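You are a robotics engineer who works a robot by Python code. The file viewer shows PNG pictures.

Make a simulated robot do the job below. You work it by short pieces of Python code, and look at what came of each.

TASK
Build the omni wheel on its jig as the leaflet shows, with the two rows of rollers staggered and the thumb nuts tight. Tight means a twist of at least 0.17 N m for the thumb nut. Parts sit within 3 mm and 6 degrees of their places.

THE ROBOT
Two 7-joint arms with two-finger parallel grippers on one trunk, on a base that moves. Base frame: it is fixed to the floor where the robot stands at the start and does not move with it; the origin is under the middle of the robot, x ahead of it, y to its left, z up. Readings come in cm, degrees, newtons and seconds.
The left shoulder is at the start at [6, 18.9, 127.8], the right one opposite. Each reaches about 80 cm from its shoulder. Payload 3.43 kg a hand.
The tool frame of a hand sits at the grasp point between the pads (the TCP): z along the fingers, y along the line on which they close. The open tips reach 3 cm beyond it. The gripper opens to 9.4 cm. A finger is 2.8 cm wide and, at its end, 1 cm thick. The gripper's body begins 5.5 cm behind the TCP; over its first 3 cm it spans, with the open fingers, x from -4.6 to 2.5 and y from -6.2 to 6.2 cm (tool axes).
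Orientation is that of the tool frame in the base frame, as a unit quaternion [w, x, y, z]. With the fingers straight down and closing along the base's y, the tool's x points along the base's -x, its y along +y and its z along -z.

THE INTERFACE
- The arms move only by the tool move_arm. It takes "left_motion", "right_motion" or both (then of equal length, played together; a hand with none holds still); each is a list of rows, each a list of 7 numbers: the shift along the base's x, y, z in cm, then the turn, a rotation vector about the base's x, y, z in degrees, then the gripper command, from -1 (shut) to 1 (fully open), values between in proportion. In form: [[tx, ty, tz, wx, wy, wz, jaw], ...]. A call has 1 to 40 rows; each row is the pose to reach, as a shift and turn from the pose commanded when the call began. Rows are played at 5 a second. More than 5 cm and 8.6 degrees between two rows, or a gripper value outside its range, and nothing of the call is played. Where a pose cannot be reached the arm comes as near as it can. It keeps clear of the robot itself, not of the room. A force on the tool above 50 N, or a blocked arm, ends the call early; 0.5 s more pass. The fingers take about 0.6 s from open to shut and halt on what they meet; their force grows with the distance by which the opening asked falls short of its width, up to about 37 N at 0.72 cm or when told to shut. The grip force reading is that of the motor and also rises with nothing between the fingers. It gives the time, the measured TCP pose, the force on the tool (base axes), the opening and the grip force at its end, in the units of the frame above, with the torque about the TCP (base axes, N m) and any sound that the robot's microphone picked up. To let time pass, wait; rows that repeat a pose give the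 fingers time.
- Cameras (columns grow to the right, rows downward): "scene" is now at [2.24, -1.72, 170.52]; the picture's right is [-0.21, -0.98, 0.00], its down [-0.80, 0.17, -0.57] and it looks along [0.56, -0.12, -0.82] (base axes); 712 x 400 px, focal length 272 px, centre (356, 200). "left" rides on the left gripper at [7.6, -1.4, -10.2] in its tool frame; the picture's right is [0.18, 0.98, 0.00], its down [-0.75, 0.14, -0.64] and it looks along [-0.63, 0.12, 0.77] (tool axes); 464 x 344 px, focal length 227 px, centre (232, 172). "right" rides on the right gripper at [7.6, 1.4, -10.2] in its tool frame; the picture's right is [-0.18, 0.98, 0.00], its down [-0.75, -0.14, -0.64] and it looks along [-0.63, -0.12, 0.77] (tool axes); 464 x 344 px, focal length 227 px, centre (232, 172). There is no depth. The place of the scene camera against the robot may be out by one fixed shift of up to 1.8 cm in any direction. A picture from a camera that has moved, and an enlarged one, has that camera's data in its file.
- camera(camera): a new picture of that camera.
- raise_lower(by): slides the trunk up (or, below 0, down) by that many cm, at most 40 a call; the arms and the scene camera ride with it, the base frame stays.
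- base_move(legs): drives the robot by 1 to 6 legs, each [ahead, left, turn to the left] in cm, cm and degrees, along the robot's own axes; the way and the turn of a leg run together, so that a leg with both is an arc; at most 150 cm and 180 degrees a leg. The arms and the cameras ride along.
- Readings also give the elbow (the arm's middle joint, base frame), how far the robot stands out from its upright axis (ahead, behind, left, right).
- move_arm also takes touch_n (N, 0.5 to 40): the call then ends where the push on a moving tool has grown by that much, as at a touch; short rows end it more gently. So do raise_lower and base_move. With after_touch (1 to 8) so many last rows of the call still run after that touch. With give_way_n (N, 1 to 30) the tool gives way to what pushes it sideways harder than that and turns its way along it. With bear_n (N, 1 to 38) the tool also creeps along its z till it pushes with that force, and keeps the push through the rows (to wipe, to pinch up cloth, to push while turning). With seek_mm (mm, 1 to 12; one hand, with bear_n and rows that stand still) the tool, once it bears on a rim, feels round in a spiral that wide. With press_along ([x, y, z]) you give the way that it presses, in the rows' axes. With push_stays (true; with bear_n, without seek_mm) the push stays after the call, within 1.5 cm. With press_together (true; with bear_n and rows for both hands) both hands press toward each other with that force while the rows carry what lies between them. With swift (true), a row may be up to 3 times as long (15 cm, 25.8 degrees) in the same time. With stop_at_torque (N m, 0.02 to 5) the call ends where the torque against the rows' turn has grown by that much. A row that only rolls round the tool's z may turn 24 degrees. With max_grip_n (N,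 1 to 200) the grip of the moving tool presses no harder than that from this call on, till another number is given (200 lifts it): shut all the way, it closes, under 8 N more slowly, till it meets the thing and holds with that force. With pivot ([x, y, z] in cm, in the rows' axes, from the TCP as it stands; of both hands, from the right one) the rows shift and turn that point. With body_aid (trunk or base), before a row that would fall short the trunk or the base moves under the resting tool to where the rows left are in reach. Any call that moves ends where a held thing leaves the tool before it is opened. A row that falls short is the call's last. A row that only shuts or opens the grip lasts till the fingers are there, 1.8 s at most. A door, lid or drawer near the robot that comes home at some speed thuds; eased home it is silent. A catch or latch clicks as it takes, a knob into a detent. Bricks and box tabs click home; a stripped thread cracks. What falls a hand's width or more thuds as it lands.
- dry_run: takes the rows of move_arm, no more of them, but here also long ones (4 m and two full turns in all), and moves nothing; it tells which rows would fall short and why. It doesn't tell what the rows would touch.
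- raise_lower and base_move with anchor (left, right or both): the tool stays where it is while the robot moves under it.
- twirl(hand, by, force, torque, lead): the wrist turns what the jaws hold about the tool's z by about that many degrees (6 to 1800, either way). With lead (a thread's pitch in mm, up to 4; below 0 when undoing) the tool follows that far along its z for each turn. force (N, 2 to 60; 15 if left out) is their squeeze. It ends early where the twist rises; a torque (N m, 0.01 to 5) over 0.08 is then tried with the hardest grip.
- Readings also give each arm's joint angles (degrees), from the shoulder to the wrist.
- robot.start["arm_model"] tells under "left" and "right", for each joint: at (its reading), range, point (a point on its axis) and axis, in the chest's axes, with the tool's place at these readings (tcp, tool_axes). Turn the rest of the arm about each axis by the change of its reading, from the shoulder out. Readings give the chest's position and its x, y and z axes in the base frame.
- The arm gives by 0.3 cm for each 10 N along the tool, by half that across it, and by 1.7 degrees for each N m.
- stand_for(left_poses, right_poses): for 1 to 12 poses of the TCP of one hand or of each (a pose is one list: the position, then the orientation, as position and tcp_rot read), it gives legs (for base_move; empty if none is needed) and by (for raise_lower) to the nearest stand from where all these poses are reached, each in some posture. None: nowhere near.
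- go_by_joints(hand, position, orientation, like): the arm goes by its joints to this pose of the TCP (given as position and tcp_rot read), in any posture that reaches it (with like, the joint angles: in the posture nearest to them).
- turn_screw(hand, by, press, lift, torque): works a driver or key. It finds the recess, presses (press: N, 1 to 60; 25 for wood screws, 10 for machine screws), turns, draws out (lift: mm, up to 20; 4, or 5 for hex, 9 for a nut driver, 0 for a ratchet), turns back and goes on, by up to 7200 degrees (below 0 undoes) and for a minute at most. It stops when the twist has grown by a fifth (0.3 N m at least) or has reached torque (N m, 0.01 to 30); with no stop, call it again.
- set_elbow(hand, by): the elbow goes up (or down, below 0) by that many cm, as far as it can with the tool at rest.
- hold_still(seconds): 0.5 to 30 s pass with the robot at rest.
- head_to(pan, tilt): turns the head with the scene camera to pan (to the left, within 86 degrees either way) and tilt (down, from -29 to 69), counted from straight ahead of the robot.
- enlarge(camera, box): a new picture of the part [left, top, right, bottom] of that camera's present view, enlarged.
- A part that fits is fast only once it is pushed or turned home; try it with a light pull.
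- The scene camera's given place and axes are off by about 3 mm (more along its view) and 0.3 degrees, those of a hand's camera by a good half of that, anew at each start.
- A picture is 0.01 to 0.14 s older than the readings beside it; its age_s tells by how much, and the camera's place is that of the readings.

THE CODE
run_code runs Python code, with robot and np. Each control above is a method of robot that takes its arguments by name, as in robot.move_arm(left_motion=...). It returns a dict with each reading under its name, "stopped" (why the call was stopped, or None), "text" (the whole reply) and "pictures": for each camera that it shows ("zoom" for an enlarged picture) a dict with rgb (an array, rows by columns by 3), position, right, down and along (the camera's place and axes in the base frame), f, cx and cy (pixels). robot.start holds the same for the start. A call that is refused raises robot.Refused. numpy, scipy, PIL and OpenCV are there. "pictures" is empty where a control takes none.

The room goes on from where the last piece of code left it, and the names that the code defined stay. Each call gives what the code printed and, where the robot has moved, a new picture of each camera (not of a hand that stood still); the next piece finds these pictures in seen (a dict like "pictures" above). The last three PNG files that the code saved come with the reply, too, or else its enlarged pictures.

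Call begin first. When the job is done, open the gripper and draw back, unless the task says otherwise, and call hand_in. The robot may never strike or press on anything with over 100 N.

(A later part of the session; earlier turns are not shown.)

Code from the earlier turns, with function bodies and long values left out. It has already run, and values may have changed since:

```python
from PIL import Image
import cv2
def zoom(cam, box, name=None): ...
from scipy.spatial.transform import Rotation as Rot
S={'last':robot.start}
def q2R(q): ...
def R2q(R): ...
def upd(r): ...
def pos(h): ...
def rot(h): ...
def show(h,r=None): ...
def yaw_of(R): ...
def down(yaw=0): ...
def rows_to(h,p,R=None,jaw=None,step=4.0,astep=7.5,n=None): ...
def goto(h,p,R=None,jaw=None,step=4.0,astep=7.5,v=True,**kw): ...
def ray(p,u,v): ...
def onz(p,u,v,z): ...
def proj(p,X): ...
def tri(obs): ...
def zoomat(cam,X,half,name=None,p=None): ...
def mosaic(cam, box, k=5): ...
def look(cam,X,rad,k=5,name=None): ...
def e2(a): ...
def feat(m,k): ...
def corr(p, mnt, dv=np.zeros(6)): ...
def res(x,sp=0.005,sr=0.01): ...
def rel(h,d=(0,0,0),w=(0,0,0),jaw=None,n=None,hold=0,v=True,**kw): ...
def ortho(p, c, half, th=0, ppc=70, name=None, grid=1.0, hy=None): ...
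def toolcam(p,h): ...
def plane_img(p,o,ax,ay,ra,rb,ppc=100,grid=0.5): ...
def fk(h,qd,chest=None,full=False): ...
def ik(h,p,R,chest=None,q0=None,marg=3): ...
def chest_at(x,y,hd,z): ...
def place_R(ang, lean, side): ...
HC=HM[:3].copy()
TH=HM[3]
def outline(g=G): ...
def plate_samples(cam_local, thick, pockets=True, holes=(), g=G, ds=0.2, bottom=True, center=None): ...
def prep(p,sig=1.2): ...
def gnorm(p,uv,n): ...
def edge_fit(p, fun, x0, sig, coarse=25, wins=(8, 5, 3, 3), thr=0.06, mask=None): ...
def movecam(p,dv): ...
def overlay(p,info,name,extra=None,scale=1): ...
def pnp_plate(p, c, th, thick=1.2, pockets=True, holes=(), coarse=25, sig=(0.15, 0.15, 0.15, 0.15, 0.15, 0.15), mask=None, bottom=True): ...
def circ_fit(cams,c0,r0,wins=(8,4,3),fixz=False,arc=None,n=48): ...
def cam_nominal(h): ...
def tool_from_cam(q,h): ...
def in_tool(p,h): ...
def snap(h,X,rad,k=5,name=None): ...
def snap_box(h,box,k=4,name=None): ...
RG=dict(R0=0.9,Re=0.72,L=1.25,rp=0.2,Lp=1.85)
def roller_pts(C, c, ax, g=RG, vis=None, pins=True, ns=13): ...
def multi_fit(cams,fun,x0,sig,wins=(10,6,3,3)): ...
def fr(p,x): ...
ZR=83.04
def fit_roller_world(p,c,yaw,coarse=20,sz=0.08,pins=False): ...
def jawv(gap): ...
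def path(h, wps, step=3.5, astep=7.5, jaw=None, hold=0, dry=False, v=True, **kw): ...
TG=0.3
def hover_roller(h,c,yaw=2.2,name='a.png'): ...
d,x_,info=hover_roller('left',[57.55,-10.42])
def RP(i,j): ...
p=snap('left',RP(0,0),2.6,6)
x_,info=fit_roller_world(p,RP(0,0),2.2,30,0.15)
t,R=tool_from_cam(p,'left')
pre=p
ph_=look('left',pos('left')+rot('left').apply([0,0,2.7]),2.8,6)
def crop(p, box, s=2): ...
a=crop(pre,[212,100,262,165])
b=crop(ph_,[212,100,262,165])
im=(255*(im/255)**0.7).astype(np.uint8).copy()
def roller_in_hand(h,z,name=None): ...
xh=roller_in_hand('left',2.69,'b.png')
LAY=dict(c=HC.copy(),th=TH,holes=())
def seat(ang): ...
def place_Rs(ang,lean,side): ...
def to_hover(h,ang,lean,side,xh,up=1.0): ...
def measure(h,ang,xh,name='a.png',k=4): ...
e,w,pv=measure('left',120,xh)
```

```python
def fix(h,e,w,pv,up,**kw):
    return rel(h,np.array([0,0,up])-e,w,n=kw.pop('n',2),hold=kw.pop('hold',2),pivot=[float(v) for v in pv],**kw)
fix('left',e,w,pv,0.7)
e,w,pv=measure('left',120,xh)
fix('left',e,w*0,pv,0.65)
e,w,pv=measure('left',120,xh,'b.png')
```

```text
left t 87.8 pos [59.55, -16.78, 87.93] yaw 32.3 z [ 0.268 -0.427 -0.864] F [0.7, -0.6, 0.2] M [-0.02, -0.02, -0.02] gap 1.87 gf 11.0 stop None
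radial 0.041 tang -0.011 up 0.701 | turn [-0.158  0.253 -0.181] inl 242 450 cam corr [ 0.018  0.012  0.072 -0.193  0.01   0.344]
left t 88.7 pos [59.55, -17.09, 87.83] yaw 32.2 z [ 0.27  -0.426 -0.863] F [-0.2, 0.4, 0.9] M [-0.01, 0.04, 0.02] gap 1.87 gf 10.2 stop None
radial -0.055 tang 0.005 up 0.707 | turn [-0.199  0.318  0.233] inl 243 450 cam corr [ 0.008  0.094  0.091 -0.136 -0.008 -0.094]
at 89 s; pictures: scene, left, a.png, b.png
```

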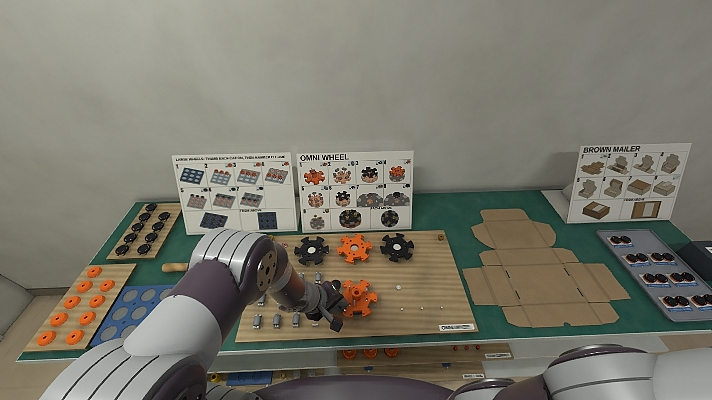

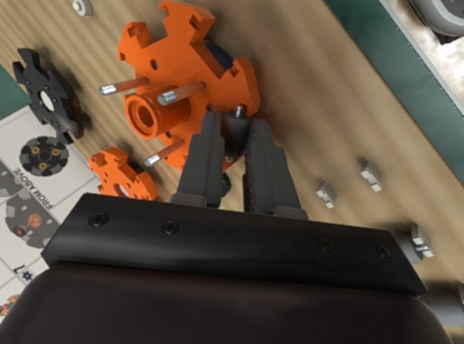

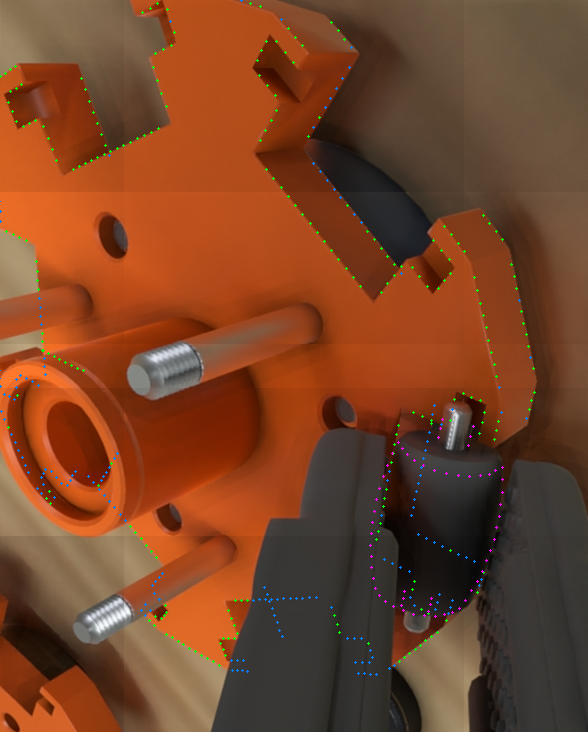

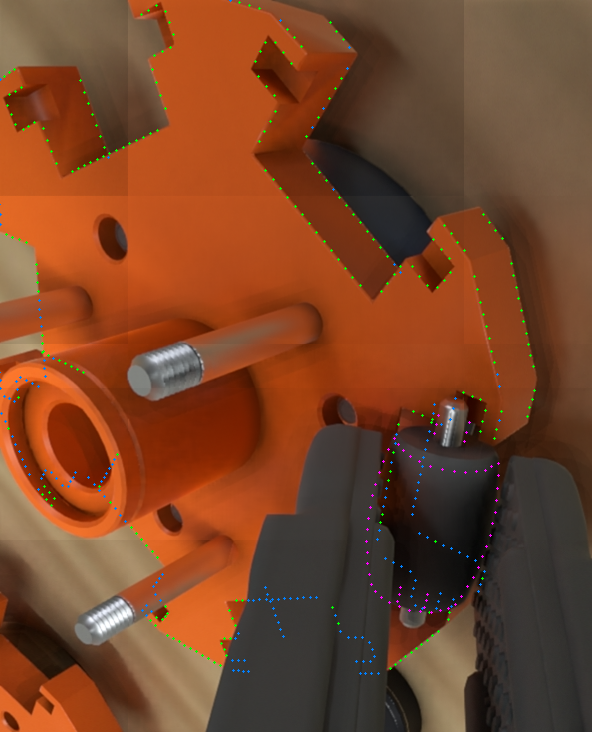

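```python
r=fix('left',e,w*0,pv,0.15,n=4,hold=1,touch_n=3)
e,w,pv=measure('left',120,xh,'a.png',5)
print(upd(robot.hold_still(seconds=0.6))['left_contact_force'])
```

```text
left t 90.1 pos [59.47, -16.79, 87.35] yaw 32.2 z [ 0.27  -0.426 -0.863] F [-0.5, -0.6, 1.9] M [-0.03, 0.02, -0.01] gap 1.87 gf 10.6 stop stopped in row 4 (left hand): the force on the tool changed by as much as was asked; the commanded pose now lies on the row's line, as far along as the tool got
radial -0.008 tang -0.040 up 0.289 | turn [-0.246  0.393  0.352] inl 218 460 cam corr [ 0.102  0.172 -0.051 -0.24  -0.109 -0.113]
[-0.2, -0.6, -0.2]
at 91 s; pictures: scene, left, a.png
```

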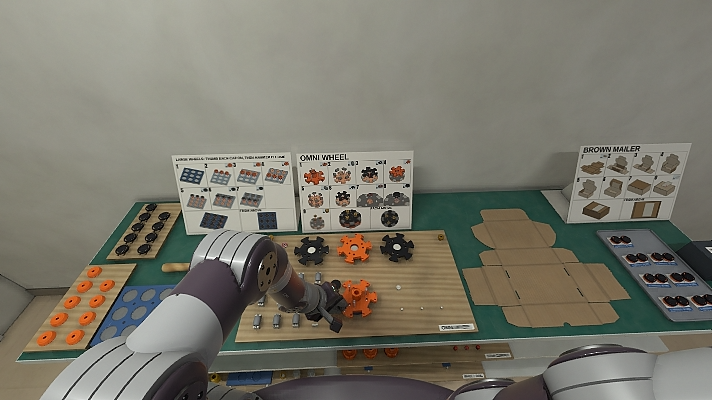

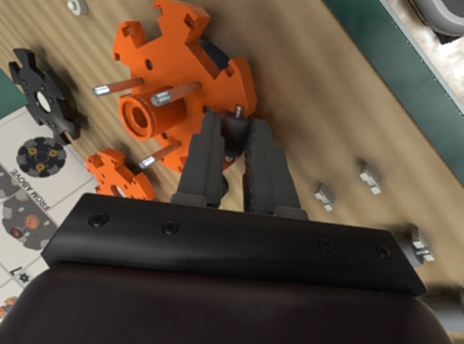

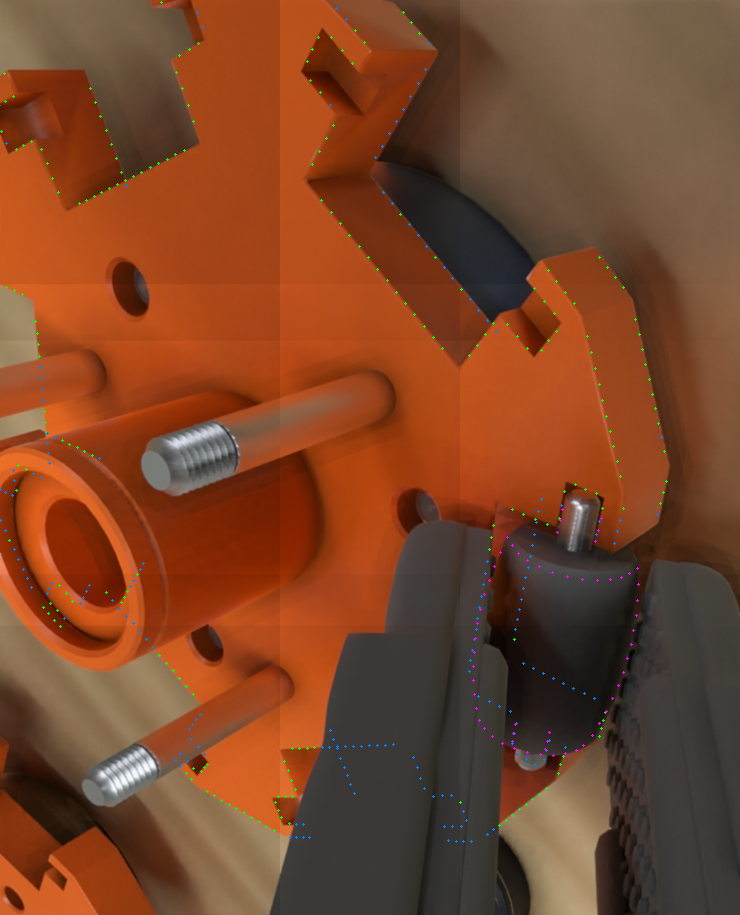

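```python
def release(h,gap=2.45,back=3.5):
    rel(h,jaw=jawv(gap),hold=3)
    rel(h,-back*rot(h).apply([0,0,1]),n=4,hold=1)
def check_roller(h,ang,name='b.png'):
    p=snap(h,LAY['c']+1.5*e2(LAY['th']+ang),6.3,5)
    q,x_,info=pnp_plate(p,LAY['c'],LAY['th'],thick=LAY.get('thick',1.2),holes=LAY['holes'],coarse=18)
    A,_=roller_pts(np.array(q['position']),seat(ang),e2(LAY['th']+ang+90),RG);overlay(p,info,name,proj(q,A))
    return q
release('left')
q=check_roller('left',120)
```

```text
left t 91.7 pos [59.45, -16.77, 87.33] yaw 32.2 z [ 0.267 -0.425 -0.865] F [-0.2, -0.3, 0.3] M [0.0, 0.0, -0.02] gap 2.47 gf 0.0 stop None
left t 92.9 pos [58.44, -15.27, 90.44] yaw 32.2 z [ 0.27  -0.426 -0.863] F [0.0, 0.2, 0.6] M [0.01, -0.01, 0.0] gap 2.47 gf 0.1 stop None
at 93 s; pictures: scene, left, b.png
```

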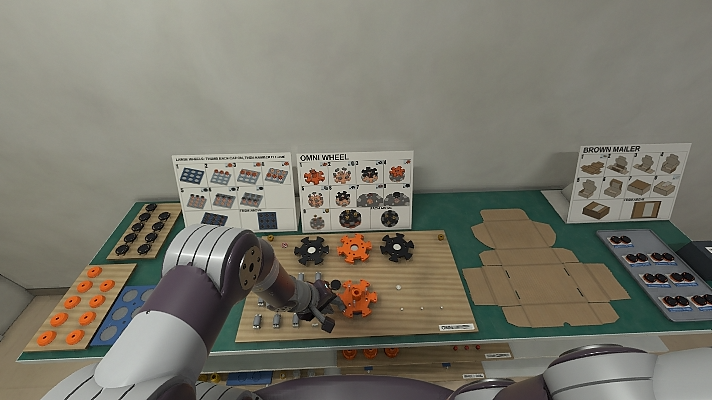

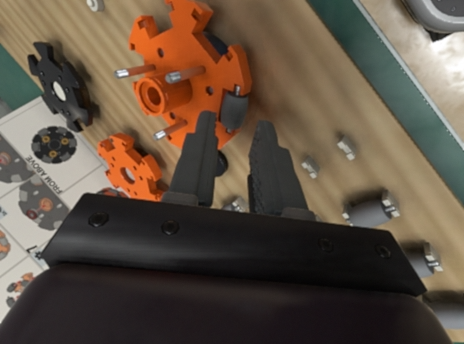

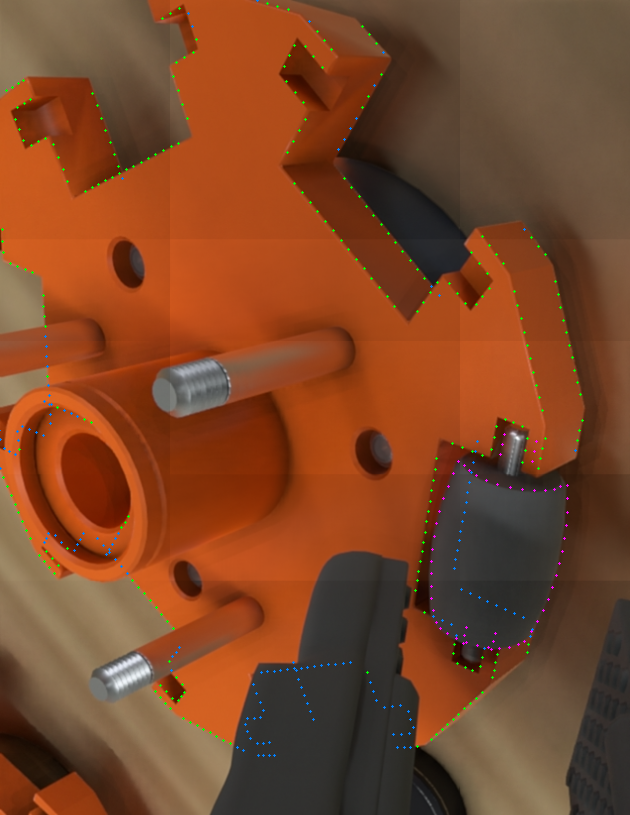

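```python
def to_roller(h,c,yaw=2.2):
    c=np.array([c[0],c[1],ZR]);R0=rot(h);p0=pos(h)+R0.apply([0,0,3]);y0=yaw_of(R0.as_matrix())
    z0=R0.apply([0,0,1]);lw=np.cross([0,0,-1],z0);lean=np.degrees(np.arcsin(np.linalg.norm(lw)));lw=lw/max(np.linalg.norm(lw),1e-6)
    y0=yaw_of((Rot.from_rotvec(-lw*lean,degrees=True)*R0).as_matrix())
    a=p0.copy();a[2]=max(a[2],91.0);b=c.copy();b[2]=90.5
    wps=[(a-R0.apply([0,0,3]),R0)];n=max(2,int(np.ceil(max(abs(yaw-y0)/20,np.linalg.norm(a-b)/7))))
    for k in range(1,n+1):
        f=k/n;Rk=Rot.from_rotvec(lw*lean*(1-f),degrees=True)*down(y0+(yaw-y0)*f);wps.append((a+(b-a)*f-Rk.apply([0,0,3]),Rk))
    path(h,wps,v=False)
def pick_roller(h,i,j):
    c=RP(i,j);to_roller(h,c)
    d,x_,info=hover_roller(h,c,name=None)
    assert info['inl']>=26 and np.linalg.norm(x_[:2]-c[:2])<0.45,'roller fit'
    rel(h,d,n=3,hold=2,v=False)
    p=snap(h,c,2.6,6);x_,info=fit_roller_world(p,c,2.2,30,0.06);t,R=tool_from_cam(p,h);o=R.inv().apply(x_[:3]-t)
    z=0.65*o[2]+0.35*(pos(h)[2]-ZR);print('roller in tool',o,'read z',pos(h)[2]-ZR,info['inl'])
    if abs(z-(3-TG))>0.09 or abs(o[1])>0.15:
        dd=R.apply([0,o[1],z-(3-TG)]);rel(h,dd,n=1,hold=2,v=False)
        p=snap(h,c,2.6,6);x_,info=fit_roller_world(p,c,2.2,30,0.06);t,R=tool_from_cam(p,h);o=R.inv().apply(x_[:3]-t)
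        z=0.45*o[2]+0.25*(pos(h)[2]-ZR)+0.3*(3-TG);print('again',o,pos(h)[2]-ZR,info['inl'])
    assert abs(z-(3-TG))<0.16 and abs(o[1])<0.25
    rel(h,jaw=-1,hold=4,max_grip_n=12,v=False)
    assert 1.75<S['last'][h+'_finger_gap']<2.05,'gap'
    rel(h,[0,0,1],n=2,v=False);rel(h,[0,0,7.5],hold=2)
    xh=roller_in_hand(h,z,'c.png')
    assert abs(xh[0])<0.4 and abs(xh[1])<0.15
    return xh
def align(h,ang,xh):
    e,w,pv=measure(h,ang,xh,None)
    assert np.linalg.norm(e-[0,0,1])<0.9 and np.linalg.norm(w)<3
    fix(h,e,w if np.linalg.norm(w)>0.6 else w*0,pv,0.72,v=False)
    e,w,pv=measure(h,ang,xh,'a.png')
    if np.linalg.norm(e[:2])>0.1:
        fix(h,e,w*0,pv,0.68,v=False);e,w,pv=measure(h,ang,xh,'a.png')
    print('F',S['last'][h+'_contact_force'])
    return e,w,pv
def lower(h,ang,xh,e,pv):
    assert np.linalg.norm(e[:2])<0.15
    fix(h,e,np.zeros(3),pv,0.2,n=4,hold=1,touch_n=3)
    e,w,pv=measure(h,ang,xh,'a.png',5)
    a=LAY['th']+ang
    ok=abs(e@e2(a))<0.1 and abs(e@e2(a+90))<0.12 and e[2]<0.42
    return ok,e,w,pv
xh=pick_roller('left',0,1)
to_hover('left',180,35,1,xh)
e,w,pv=align('left',180,xh)
ok,e,w,pv=lower('left',180,xh,e,pv);print(ok)
```

```text
roller [57.247 -4.93  83.062  2.044] inl 39 48 move [ 0.037 -0.068 -2.316] dyaw -0.42
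roller in tool [-0.066  0.047  2.678] read z 2.719999999999999 39
left t 102.9 pos [57.42, -4.85, 94.18] yaw 2.4 z [-0.002  0.006 -1.   ] F [0.7, 0.4, 0.3] M [0.04, -0.01, -0.02] gap 1.88 gf 9.5 stop None
in hand [-0.    -0.041  2.696  0.927  0.619] inl 27 44
Traceback (most recent call last):
  File "code33", line 45, in <module>
    to_hover('left',180,35,1,xh)
    ~~~~~~~~^^^^^^^^^^^^^^^^^^^^
  File "code29", line 34, in to_hover
    path(h,wps,v=False)
    ~~~~^^^^^^^^^^^^^^^
  File "code26", line 24, in path
    if 'every row is in reach' not in d: raise RuntimeError(d)
                                         ^^^^^^^^^^^^^^^^^^^^^
RuntimeError: left hand would fall short: row 16, 17 (row 16: the arm would meet the robot's body; short by 0.7 cm and 0.0 degrees; the last pose is in reach with the trunk moved by -5.0 cm; with body_aid the robot looks for a place from which the rows are in reach)
at 103 s; pictures: scene, left, c.png
```

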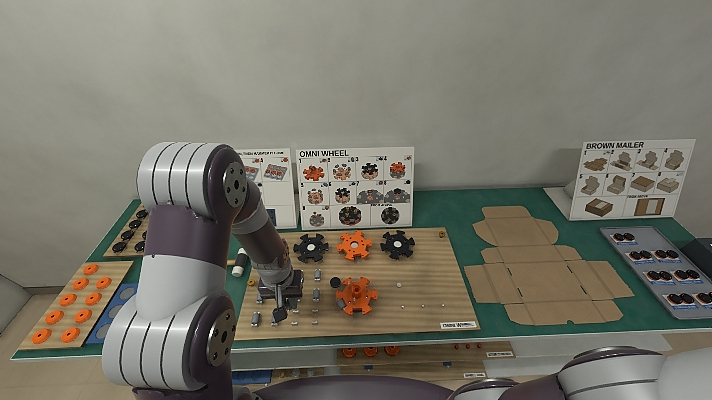

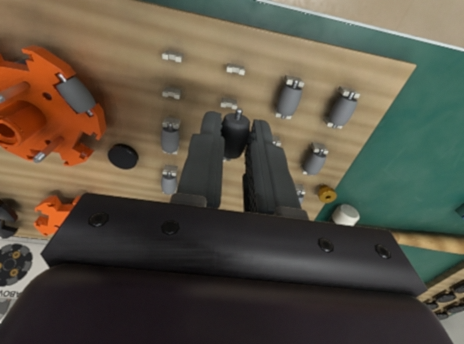

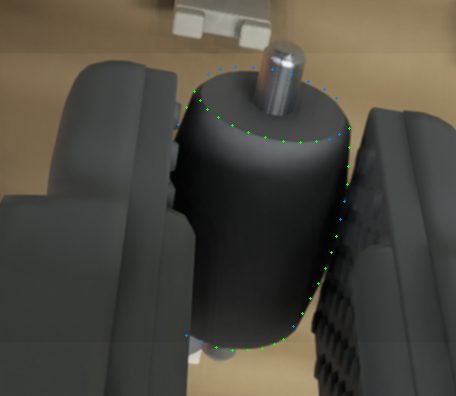

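```python
r=upd(robot.raise_lower(by=-9,anchor='left'));show('left');print(r['chest position'])
to_hover('left',180,35,1,xh)
e,w,pv=align('left',180,xh)
ok,e,w,pv=lower('left',180,xh,e,pv);print(ok)
```

```text
left t 104.9 pos [57.25, -4.93, 94.29] yaw 2.4 z [-0.002  0.006 -1.   ] F [0.0, -0.1, 0.0] M [-0.04, -0.03, -0.01] gap 1.88 gf 10.1 stop None
[23.03, -22.01, 108.08]
Traceback (most recent call last):
  File "code34", line 2, in <module>
    to_hover('left',180,35,1,xh)
    ~~~~~~~~^^^^^^^^^^^^^^^^^^^^
  File "code29", line 34, in to_hover
    path(h,wps,v=False)
    ~~~~^^^^^^^^^^^^^^^
  File "code26", line 24, in path
    if 'every row is in reach' not in d: raise RuntimeError(d)
                                         ^^^^^^^^^^^^^^^^^^^^^
RuntimeError: left hand would fall short: row 12, 13, 14, 15, 16, 17 (row 12: joint 2, 7 at its end (1 is at the shoulder); short by 1.0 cm and 5.0 degrees; another posture of the arm reaches the last pose; with body_aid the robot looks for a place from which the rows are in reach)
at 105 s; pictures: scene, right
```

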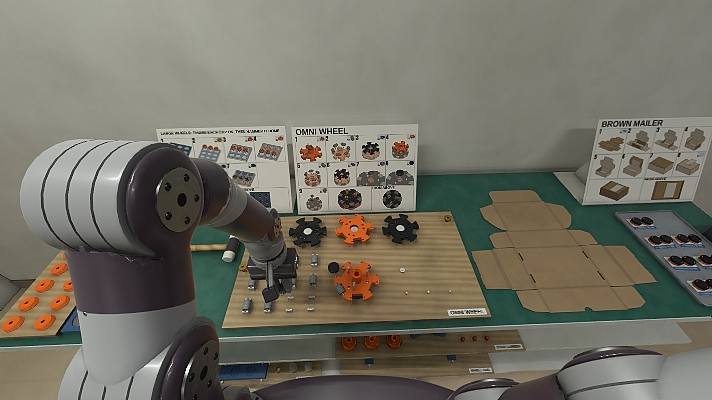

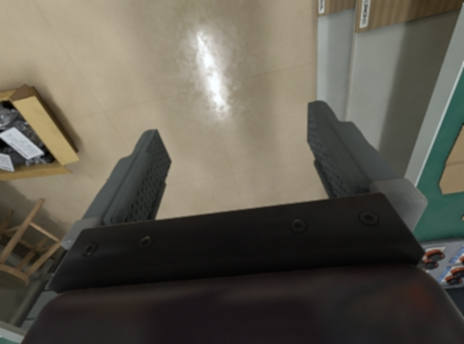

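```python
def hover_wps(h,ang,lean,side,xh,out=2.0,up=1.0,zt=90.6):
    R=place_Rs(ang,lean,side);o=xh[:3];a=LAY['th']+ang;s_=seat(ang)
    cur=pos(h)+rot(h).apply(o);y0=yaw_of(rot(h).as_matrix());y1=(a-90*side+180)%360-180
    top=s_+out*e2(a);top[2]=zt
    wps=[]
    n=max(3,int(np.ceil(max(abs(y1-y0)/20,np.linalg.norm(top-cur)/7))))
    for k in range(1,n+1):
        f=k/n;Rk=Rot.from_rotvec(e2(a+90)*lean*f,degrees=True)*down(y0+(y1-y0)*f)
        c=cur+(top-cur)*f;wps.append((c-Rk.apply(o),Rk))
    wps.append((s_+1.5*e2(a)+[0,0,up+1.8]-R.apply(o),R))
    return wps,(s_+0.35*e2(a)+[0,0,up]-R.apply(o),R),(s_-R.apply(o),R)
def dry_hover(h,ang,lean,side,xh,**kw):
    w,a,b=hover_wps(h,ang,lean,side,xh,**kw);return path(h,w+[a,b],dry=True)
def to_hover(h,ang,lean,side,xh,**kw):
    w,a,b=hover_wps(h,ang,lean,side,xh,**kw);d=path(h,w+[a,b],dry=True)
    if 'every row' not in d: raise RuntimeError(d)
    path(h,w,v=False);path(h,[a],step=0.9,hold=2)
print(S['last']['left_joint angles'])
for side in(1,-1): print(side,dry_hover('left',180,35,side,xh))
```

```text
[-3.4, 13.0, 8.3, 130.9, -0.2, 27.9, 6.3]
1 left hand would fall short: row 12, 13, 14, 15, 16, 17, 18 (row 12: joint 2, 7 at its end (1 is at the shoulder); short by 1.0 cm and 5.0 degrees; another posture of the arm reaches the last pose; with body_aid the robot looks for a place from which the rows are in reach)
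-1 every row is in reach
at 105 s; pictures: scene
```

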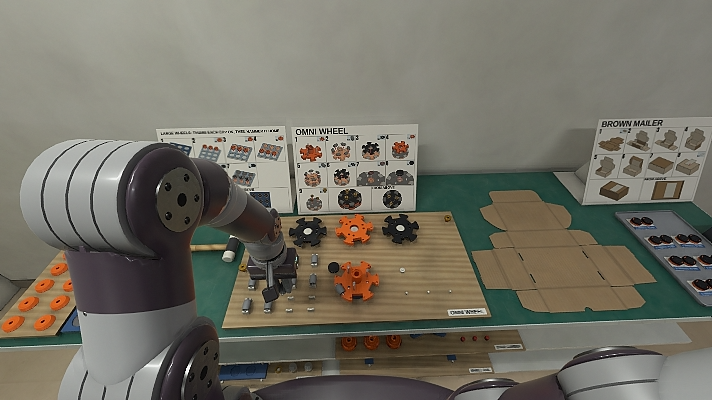

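```python
to_hover('left',180,35,-1,xh)
print(S['last']['left_joint angles'])
e,w,pv=align('left',180,xh)
ok,e,w,pv=lower('left',180,xh,e,pv);print(ok)
```

```text
left t 109.8 pos [55.96, -22.7, 87.92] yaw -87.9 z [ 0.568  0.023 -0.822] F [-0.3, 0.3, -0.4] M [0.03, 0.03, 0.01] gap 1.88 gf 9.5 stop None
[-52.6, -1.9, 57.8, 109.0, -102.6, 28.5, 63.8]
radial 0.228 tang -0.077 up 0.945 | turn [0.021 0.001 1.023] inl 184 460 cam corr [ 0.217 -0.033  0.037  0.034 -0.098  0.025]
radial 0.060 tang 0.041 up 0.786 | turn [ 0.026  0.001 -0.013] inl 188 460 cam corr [ 0.081 -0.134  0.099 -0.018 -0.116  0.197]
F [-0.4, -0.9, -0.1]
left t 112.2 pos [56.32, -22.77, 87.44] yaw -87.2 z [ 0.569  0.03  -0.822] F [-2.3, -1.1, -0.5] M [0.03, 0.04, -0.04] gap 1.88 gf 9.8 stop stopped in row 5 (left hand): the force on the tool changed by as much as was asked; the commanded pose now lies on the row's line, as far along as the tool got
radial -0.078 tang 0.005 up 0.234 | turn [-0.322 -0.011  0.265] inl 183 460 cam corr [ 0.019 -0.111 -0.174  0.393 -0.739  0.019]
True
at 112 s; pictures: scene, left, a.png
```

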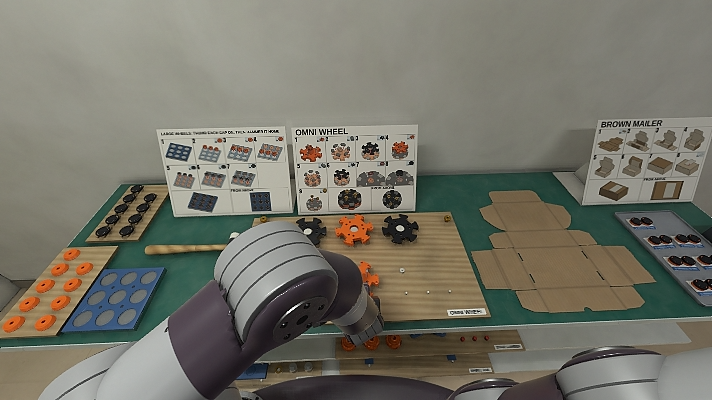

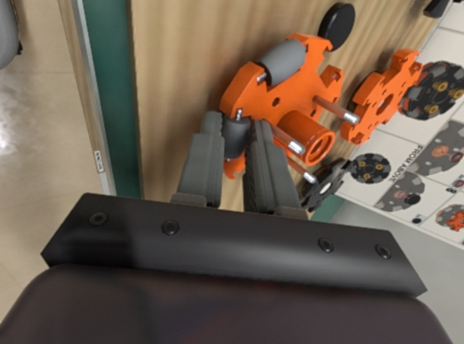

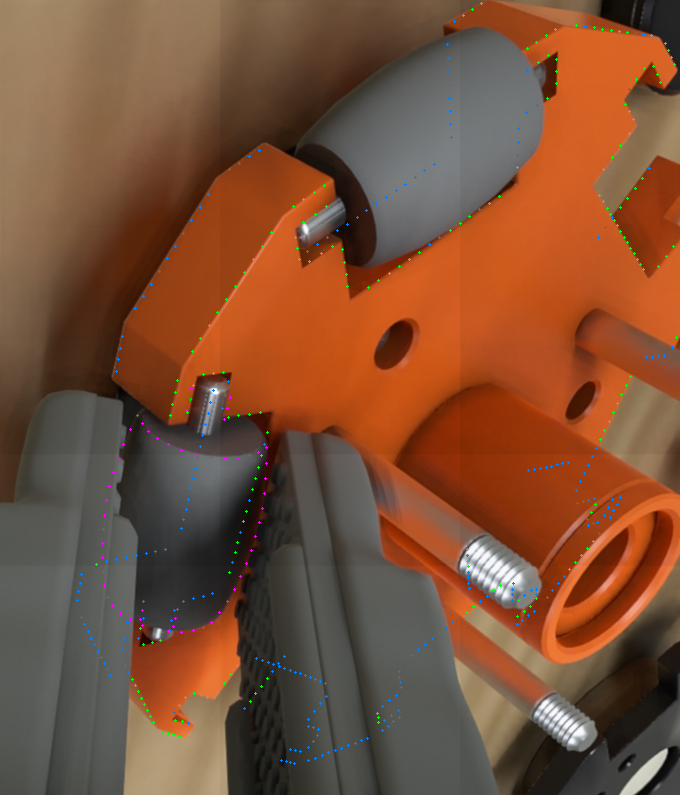

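```python
def release(h,ang,gap=2.4,back=3.5,ease=0.15):
    rel(h,ease*e2(LAY['th']+ang)+[0,0,0.02],jaw=jawv(gap),n=2,hold=3)
    rel(h,-back*rot(h).apply([0,0,1]),n=4,hold=1)
def check_roller(h,ang,name='b.png'):
    p=snap(h,LAY['c']+1.5*e2(LAY['th']+ang),6.3,5)
    q,x_,info=pnp_plate(p,LAY['c'],LAY['th'],thick=LAY.get('thick',1.2),holes=LAY['holes'],coarse=18);print('cam corr',x_,info['inl'])
    A,_=roller_pts(np.array(q['position']),seat(ang),e2(LAY['th']+ang+90),RG);overlay(p,info,name,proj(q,A))
    return q
release('left',180);q=check_roller('left',180)
```

```text
left t 113.8 pos [56.1, -22.75, 87.5] yaw -87.2 z [ 0.569  0.03  -0.822] F [-0.1, 0.0, -0.4] M [0.02, -0.01, 0.01] gap 2.38 gf 0.1 stop None
left t 115.0 pos [54.12, -23.0, 90.21] yaw -87.2 z [ 0.568  0.032 -0.823] F [-0.2, 0.6, 0.1] M [0.01, 0.03, -0.03] gap 2.38 gf 0.0 stop None
cam corr [ 0.097 -0.065 -0.032 -0.009 -0.116  0.033] 232
at 115 s; pictures: scene, left, b.png
```

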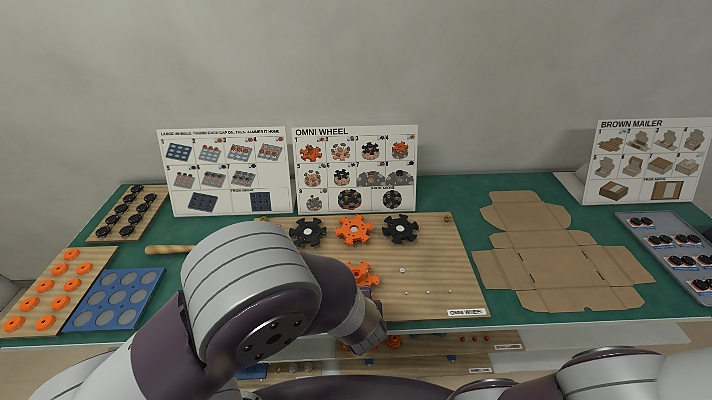

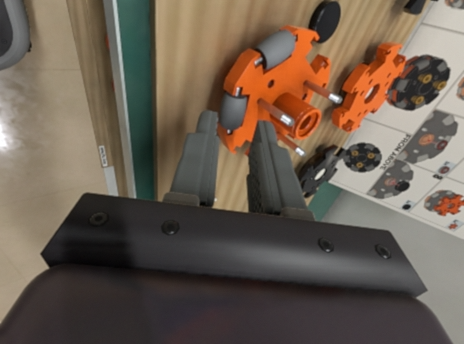

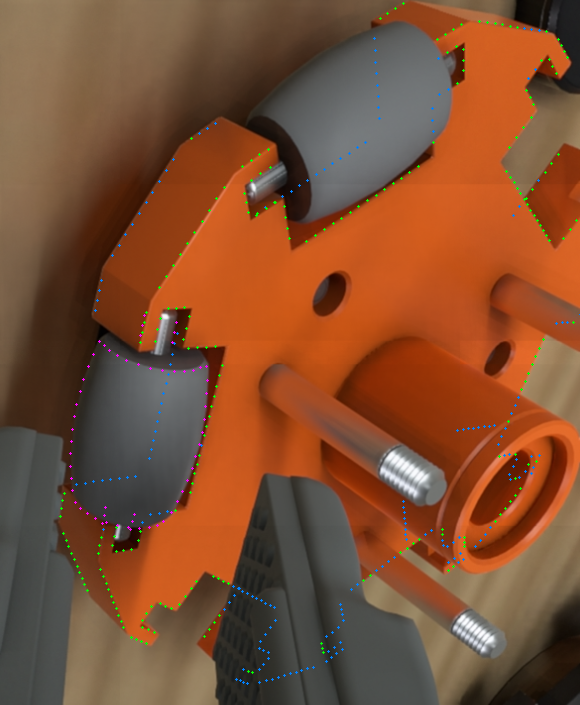

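```python
def do_roller(h,i,j,ang,lean,sides,xh=None):
    global XH
    if xh is None: xh=pick_roller(h,i,j)
    XH=xh
    for side in sides:
        d=dry_hover(h,ang,lean,side,xh)
        if 'every row' in d: break
        print(side,d)
    else: raise RuntimeError('no way')
    to_hover(h,ang,lean,side,xh)
    e,w,pv=align(h,ang,xh)
    ok,e,w,pv=lower(h,ang,xh,e,pv)
    if not ok: print('NOT released');return False
    release(h,ang);check_roller(h,ang);return True
do_roller('left',0,2,240,30,(-1,1))
```

```text
roller [57.123  0.568 83.002  2.085] inl 39 48 move [-0.147 -0.141 -2.48 ] dyaw -0.16
roller in tool [-0.026 -0.137  2.739] read z 2.799999999999997 40
left t 126.2 pos [56.91, 0.55, 94.3] yaw 2.1 z [ 0.  0. -1.] F [-0.8, 0.4, 0.0] M [0.01, 0.02, 0.04] gap 1.87 gf 10.1 stop None
in hand [-0.102 -0.029  2.764  0.362  0.407] inl 25 44
-1 left hand would fall short: row 10 (row 10: joint 6 at its end (1 is at the shoulder); short by 1.5 cm and 2.0 degrees; another posture of the arm reaches the last pose; with body_aid the robot looks for a place from which the rows are in reach)
1 left hand would fall short: row 18, 19, 20, 21, 22, 23, 24, 25, 26, 27 (row 18: joint 6, 7 at its end (1 is at the shoulder); short by 0.7 cm and 3.0 degrees; another posture of the arm reaches the last pose; with body_aid the robot looks for a place from which the rows are in reach)
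Traceback (most recent call last):
  File "code38", line 15, in <module>
    do_roller('left',0,2,240,30,(-1,1))
    ~~~~~~~~~^^^^^^^^^^^^^^^^^^^^^^^^^^
  File "code38", line 9, in do_roller
    else: raise RuntimeError('no way')
          ^^^^^^^^^^^^^^^^^^^^^^^^^^^^
RuntimeError: no way
at 126 s; pictures: scene, left, c.png
```

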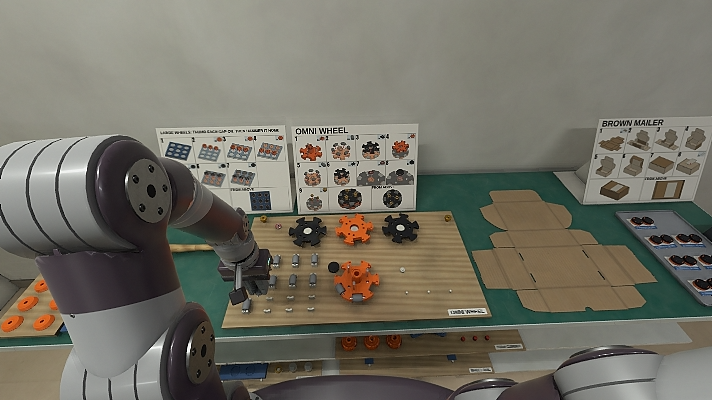

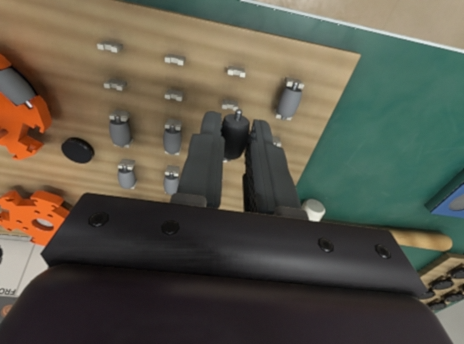

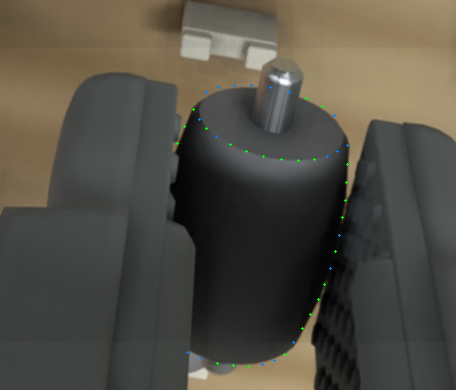

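```python
upd(robot.raise_lower(by=12,anchor='left'));print(S['last']['chest position'])
do_roller('left',0,2,240,30,(-1,1),XH)
```

```text
[23.12, -22.02, 119.52]
left t 132.6 pos [59.52, -28.45, 88.06] yaw -27.8 z [ 0.236  0.437 -0.868] F [0.3, -0.8, -0.5] M [0.01, 0.02, 0.01] gap 1.87 gf 10.3 stop None
radial 0.122 tang -0.052 up 0.887 | turn [ 0.151  0.284 -0.108] inl 196 460 cam corr [ 0.199 -0.043  0.033  0.032  0.203  0.635]
radial 0.030 tang 0.064 up 0.721 | turn [ 0.184  0.346 -0.214] inl 202 460 cam corr [0.227 0.054 0.072 0.058 0.059 0.686]
F [0.7, 0.8, 0.0]
left t 134.8 pos [59.64, -28.36, 87.39] yaw -27.8 z [ 0.236  0.437 -0.868] F [0.4, -0.1, 0.3] M [-0.02, -0.02, -0.02] gap 1.87 gf 10.2 stop None
radial -0.019 tang 0.021 up 0.192 | turn [ 0.152  0.286 -0.094] inl 207 460 cam corr [ 0.233  0.057 -0.023  0.086  0.089  0.514]
left t 135.9 pos [59.68, -28.37, 87.35] yaw -28.0 z [ 0.234  0.447 -0.863] F [0.5, 0.5, 1.0] M [0.01, 0.0, 0.0] gap 2.38 gf 0.1 stop None
left t 137.2 pos [58.72, -30.22, 90.38] yaw -27.9 z [ 0.236  0.445 -0.864] F [0.4, -0.2, -0.4] M [0.01, 0.01, 0.0] gap 2.38 gf 0.0 stop None
cam corr [ 0.209  0.107  0.029 -0.037  0.048  0.468] 225
at 137 s; pictures: scene, right, left, a.png, b.png
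```

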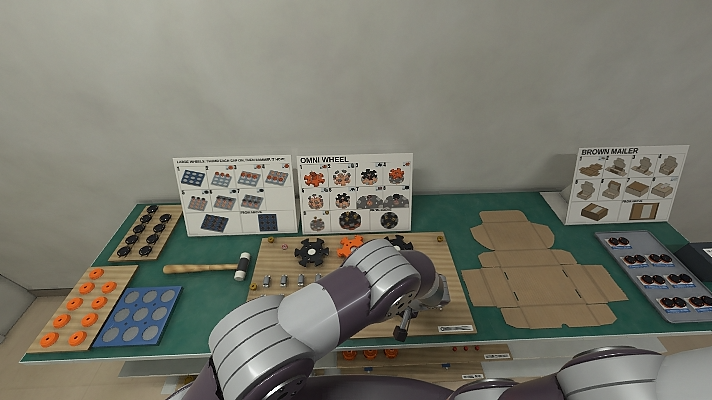

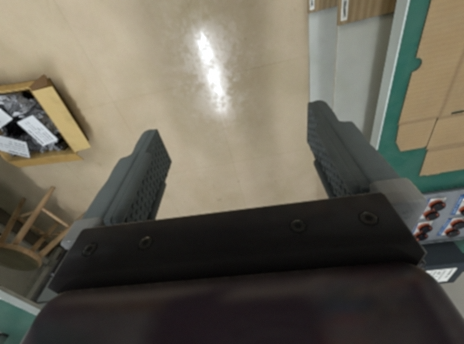

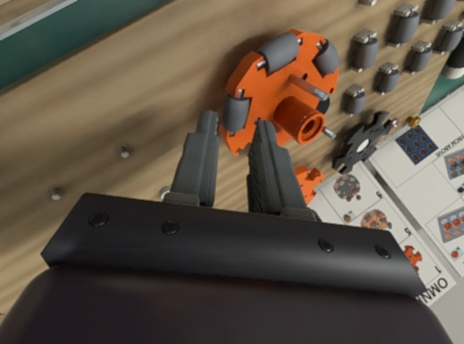

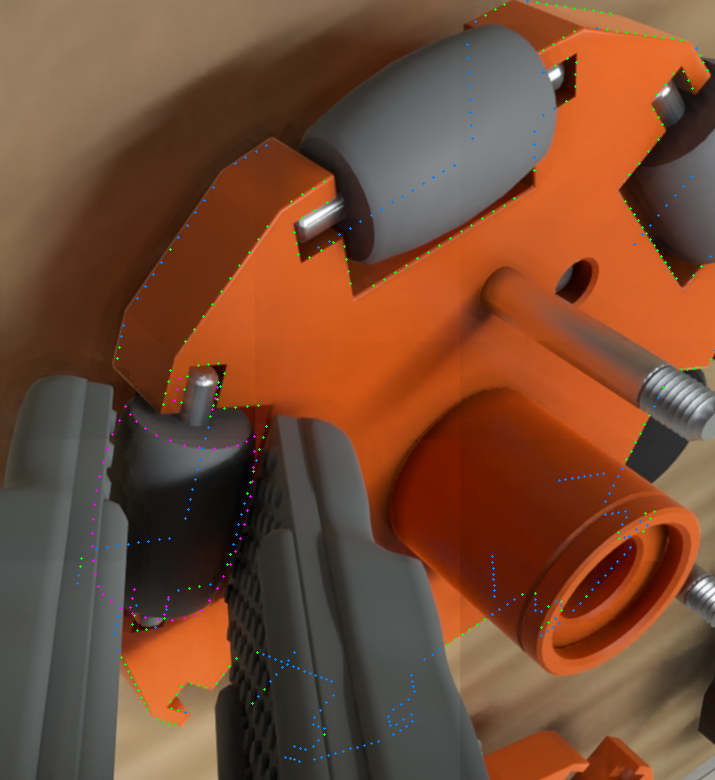

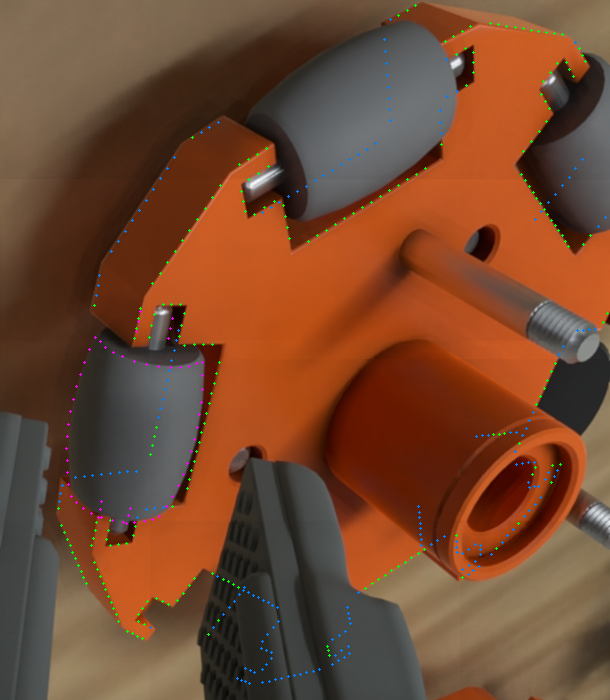

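```python
LAY['th']-=0.55;LAY['thick']=1.25;LAY['c']=LAY['c']+[-0.04,0,0]
pnp_plate.__defaults__=(1.2,True,(),25,(.15,.15,.15,.15,.15,.4),None,True)
do_roller('left',0,3,60,35,(1,-1))
```

```text
roller [56.764  6.22  83.074  2.119] inl 39 48 move [ 0.085 -0.174 -2.532] dyaw 0.08
roller in tool [-0.017  0.091  2.763] read z 2.6799999999999926 41
left t 147.2 pos [56.95, 6.03, 94.38] yaw 2.2 z [ 0.002  0.004 -1.   ] F [-0.1, 0.1, 0.4] M [0.0, -0.01, -0.02] gap 1.86 gf 10.6 stop None
in hand [-0.069 -0.042  2.739  0.803  0.426] inl 23 44
left t 151.2 pos [66.06, -16.09, 87.95] yaw -28.8 z [-0.278 -0.509 -0.815] F [-0.2, -1.3, 1.2] M [0.02, -0.01, 0.0] gap 1.87 gf 10.3 stop None
radial 0.321 tang 0.084 up 0.963 | turn [0.396 0.729 1.354] inl 213 460 cam corr [ 0.35  -0.031  0.001  0.07   0.019 -0.778]
radial -0.155 tang 0.004 up 0.767 | turn [0.004 0.008 0.203] inl 226 460 cam corr [ 0.169 -0.06   0.079 -0.053  0.035 -0.969]
radial 0.048 tang 0.005 up 0.696 | turn [-0.013 -0.024  0.221] inl 223 460 cam corr [ 0.241  0.001  0.037 -0.001  0.017 -0.932]
F [-0.1, -0.2, -0.1]
left t 154.2 pos [66.13, -16.4, 87.27] yaw -26.9 z [-0.275 -0.506 -0.817] F [-0.4, 0.1, 0.2] M [0.03, 0.01, 0.0] gap 1.87 gf 10.5 stop None
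radial 0.038 tang -0.028 up 0.248 | turn [-0.044 -0.081  0.287] inl 223 460 cam corr [ 0.149 -0.179 -0.016  0.125  0.007 -0.979]
left t 155.6 pos [65.97, -16.3, 87.28] yaw -26.8 z [-0.277 -0.504 -0.818] F [-0.1, 0.6, -0.7] M [-0.02, 0.01, 0.0] gap 2.36 gf 0.1 stop None
left t 157.1 pos [67.09, -14.57, 90.18] yaw -26.7 z [-0.276 -0.503 -0.819] F [-0.3, 0.0, -0.4] M [0.0, 0.0, 0.0] gap 2.36 gf 0.1 stop None
cam corr [ 0.282 -0.068 -0.089 -0.165  0.037 -0.977] 244
at 157 s; pictures: scene, left, c.png, a.png, b.png
```

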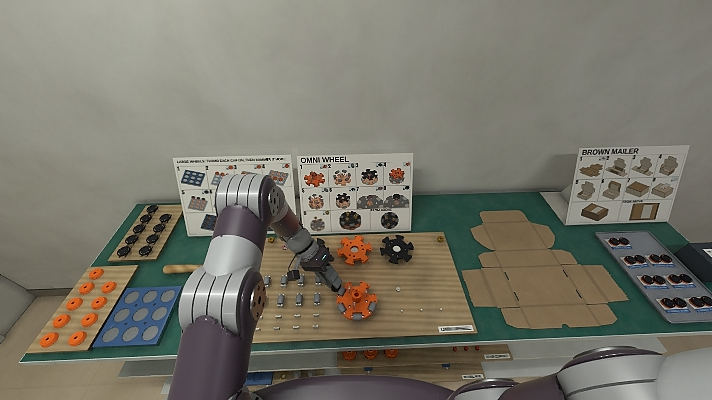

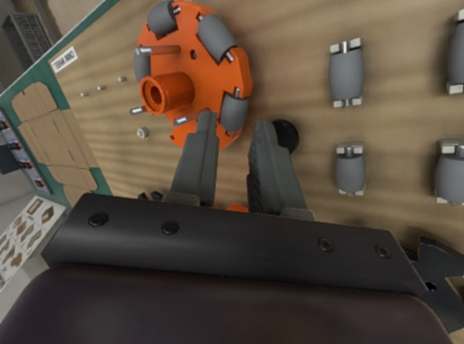

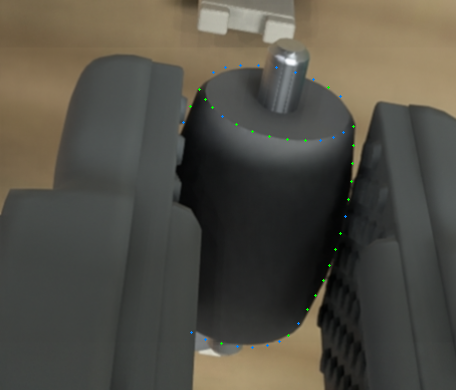

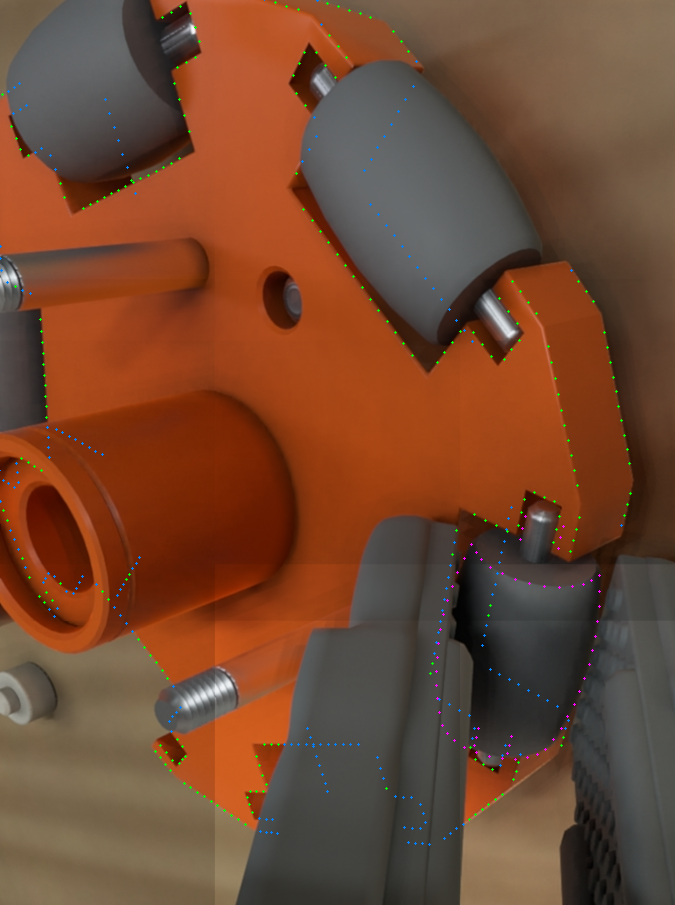

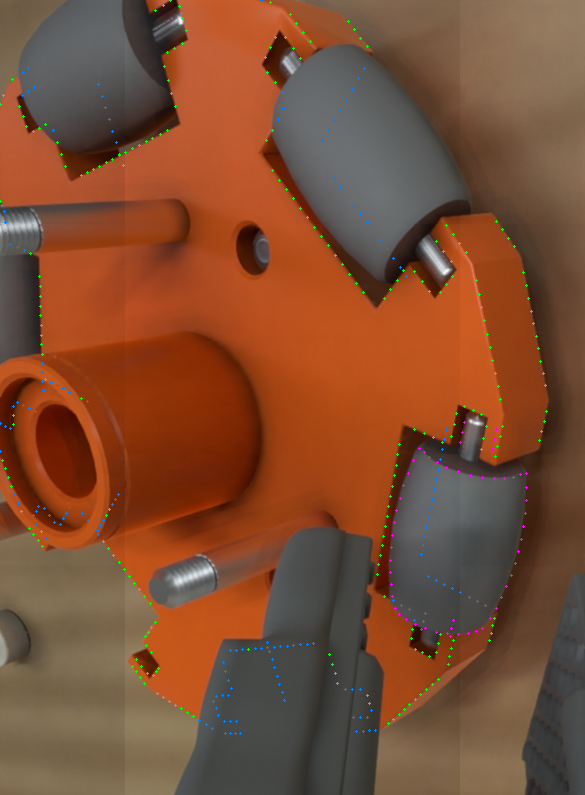

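```python
LAY['th']=2.0;LAY['c']=HC.copy()
XH=pick_roller('left',1,3)
for lean in(20,16,13,10):
    for side in(1,-1): print(lean,side,dry_hover('left',0,lean,side,XH,out=0.8)[:200])
```

```text
roller [63.566  6.619 83.028  2.307] inl 40 48 move [ 0.03  -0.173 -2.439] dyaw 0.26
roller in tool [ 0.14  -0.116  2.642] read z 2.6400000000000006 39
left t 166.0 pos [63.59, 6.62, 94.1] yaw 2.3 z [-0.004 -0.    -1.   ] F [1.0, -0.5, 0.6] M [-0.03, 0.02, -0.01] gap 1.88 gf 10.6 stop None
in hand [ 0.148 -0.041  2.643  0.558 -0.416] inl 29 44
20 1 left hand would fall short: row 14, 15, 16, 17 (row 14: joint 6 at its end (1 is at the shoulder); short by 0.8 cm and 2.0 degrees; the last pose is in reach with the trunk moved by 5.0 cm; with body_
20 -1 left hand would fall short: row 14, 15, 16, 17 (row 14: joint 6 at its end (1 is at the shoulder); short by 0.9 cm and 3.0 degrees; the last pose is in reach with the trunk moved by 5.0 cm; with body_
16 1 every row is in reach
16 -1 every row is in reach
13 1 every row is in reach
13 -1 every row is in reach
10 1 every row is in reach
10 -1 every row is in reach
at 166 s; pictures: scene, left, c.png
```

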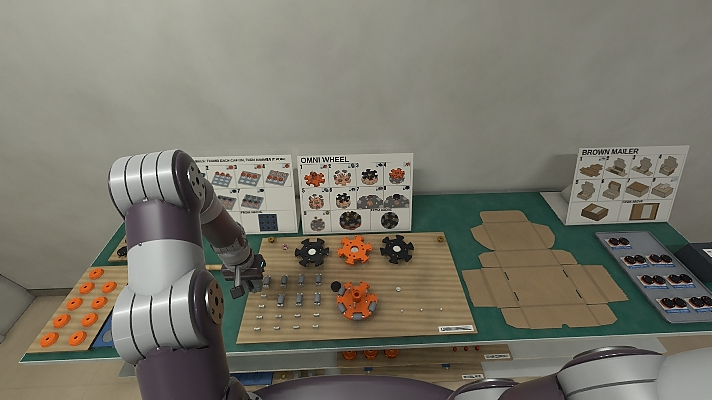

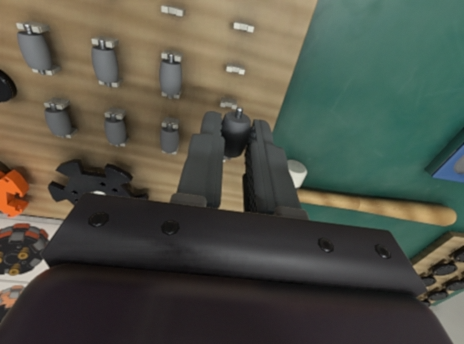

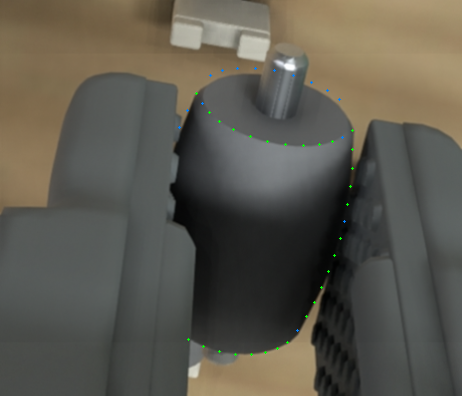

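```python
upd(robot.raise_lower(by=7,anchor='left'));print(S['last']['chest position'])
for lean in(26,23,20,18):
    d=dry_hover('left',0,lean,1,XH,out=0.8);print(lean,d[:150])
    if 'every' in d: break
lean-=1
to_hover('left',0,lean,1,XH,out=0.8)
e,w,pv=align('left',0,XH)
ok,e,w,pv=lower('left',0,XH,e,pv);print(ok)
```

```text
[23.2, -21.97, 126.58]
26 left hand would fall short: row 13, 14, 15, 16, 17, 18 (row 13: joint 6 at its end (1 is at the shoulder); short by 0.7 cm and 2.0 degrees; no clear p
23 left hand would fall short: row 14, 15, 16, 17, 18 (row 14: joint 6 at its end (1 is at the shoulder); short by 0.8 cm and 3.0 degrees; no clear postu
20 left hand would fall short: row 15, 16 (row 15: joint 6 at its end (1 is at the shoulder); short by 0.7 cm and 2.0 degrees; another posture of the arm
18 every row is in reach
left t 172.4 pos [69.53, -22.5, 88.26] yaw -88.0 z [-0.292 -0.009 -0.956] F [0.6, 0.9, -0.6] M [0.0, -0.02, -0.04] gap 1.88 gf 10.8 stop None
radial 0.474 tang 0.017 up 0.890 | turn [-0.262 -0.009  0.907] inl 263 450 cam corr [-0.019  0.046  0.027  0.067  0.005 -0.505]
radial -0.046 tang 0.075 up 0.728 | turn [ 0.165  0.006 -0.005] inl 273 460 cam corr [-0.072  0.036 -0.033 -0.002 -0.049 -0.409]
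F [0.5, -0.3, -1.0]
left t 174.5 pos [68.89, -22.46, 87.54] yaw -87.1 z [-0.293 -0.022 -0.956] F [-0.5, 0.1, -0.6] M [0.03, -0.05, -0.02] gap 1.88 gf 10.2 stop None
radial -0.001 tang 0.014 up 0.219 | turn [0.168 0.006 0.066] inl 250 460 cam corr [-0.022 -0.015  0.     0.075  0.057 -0.37 ]
True
at 175 s; pictures: scene, right, left, a.png
```

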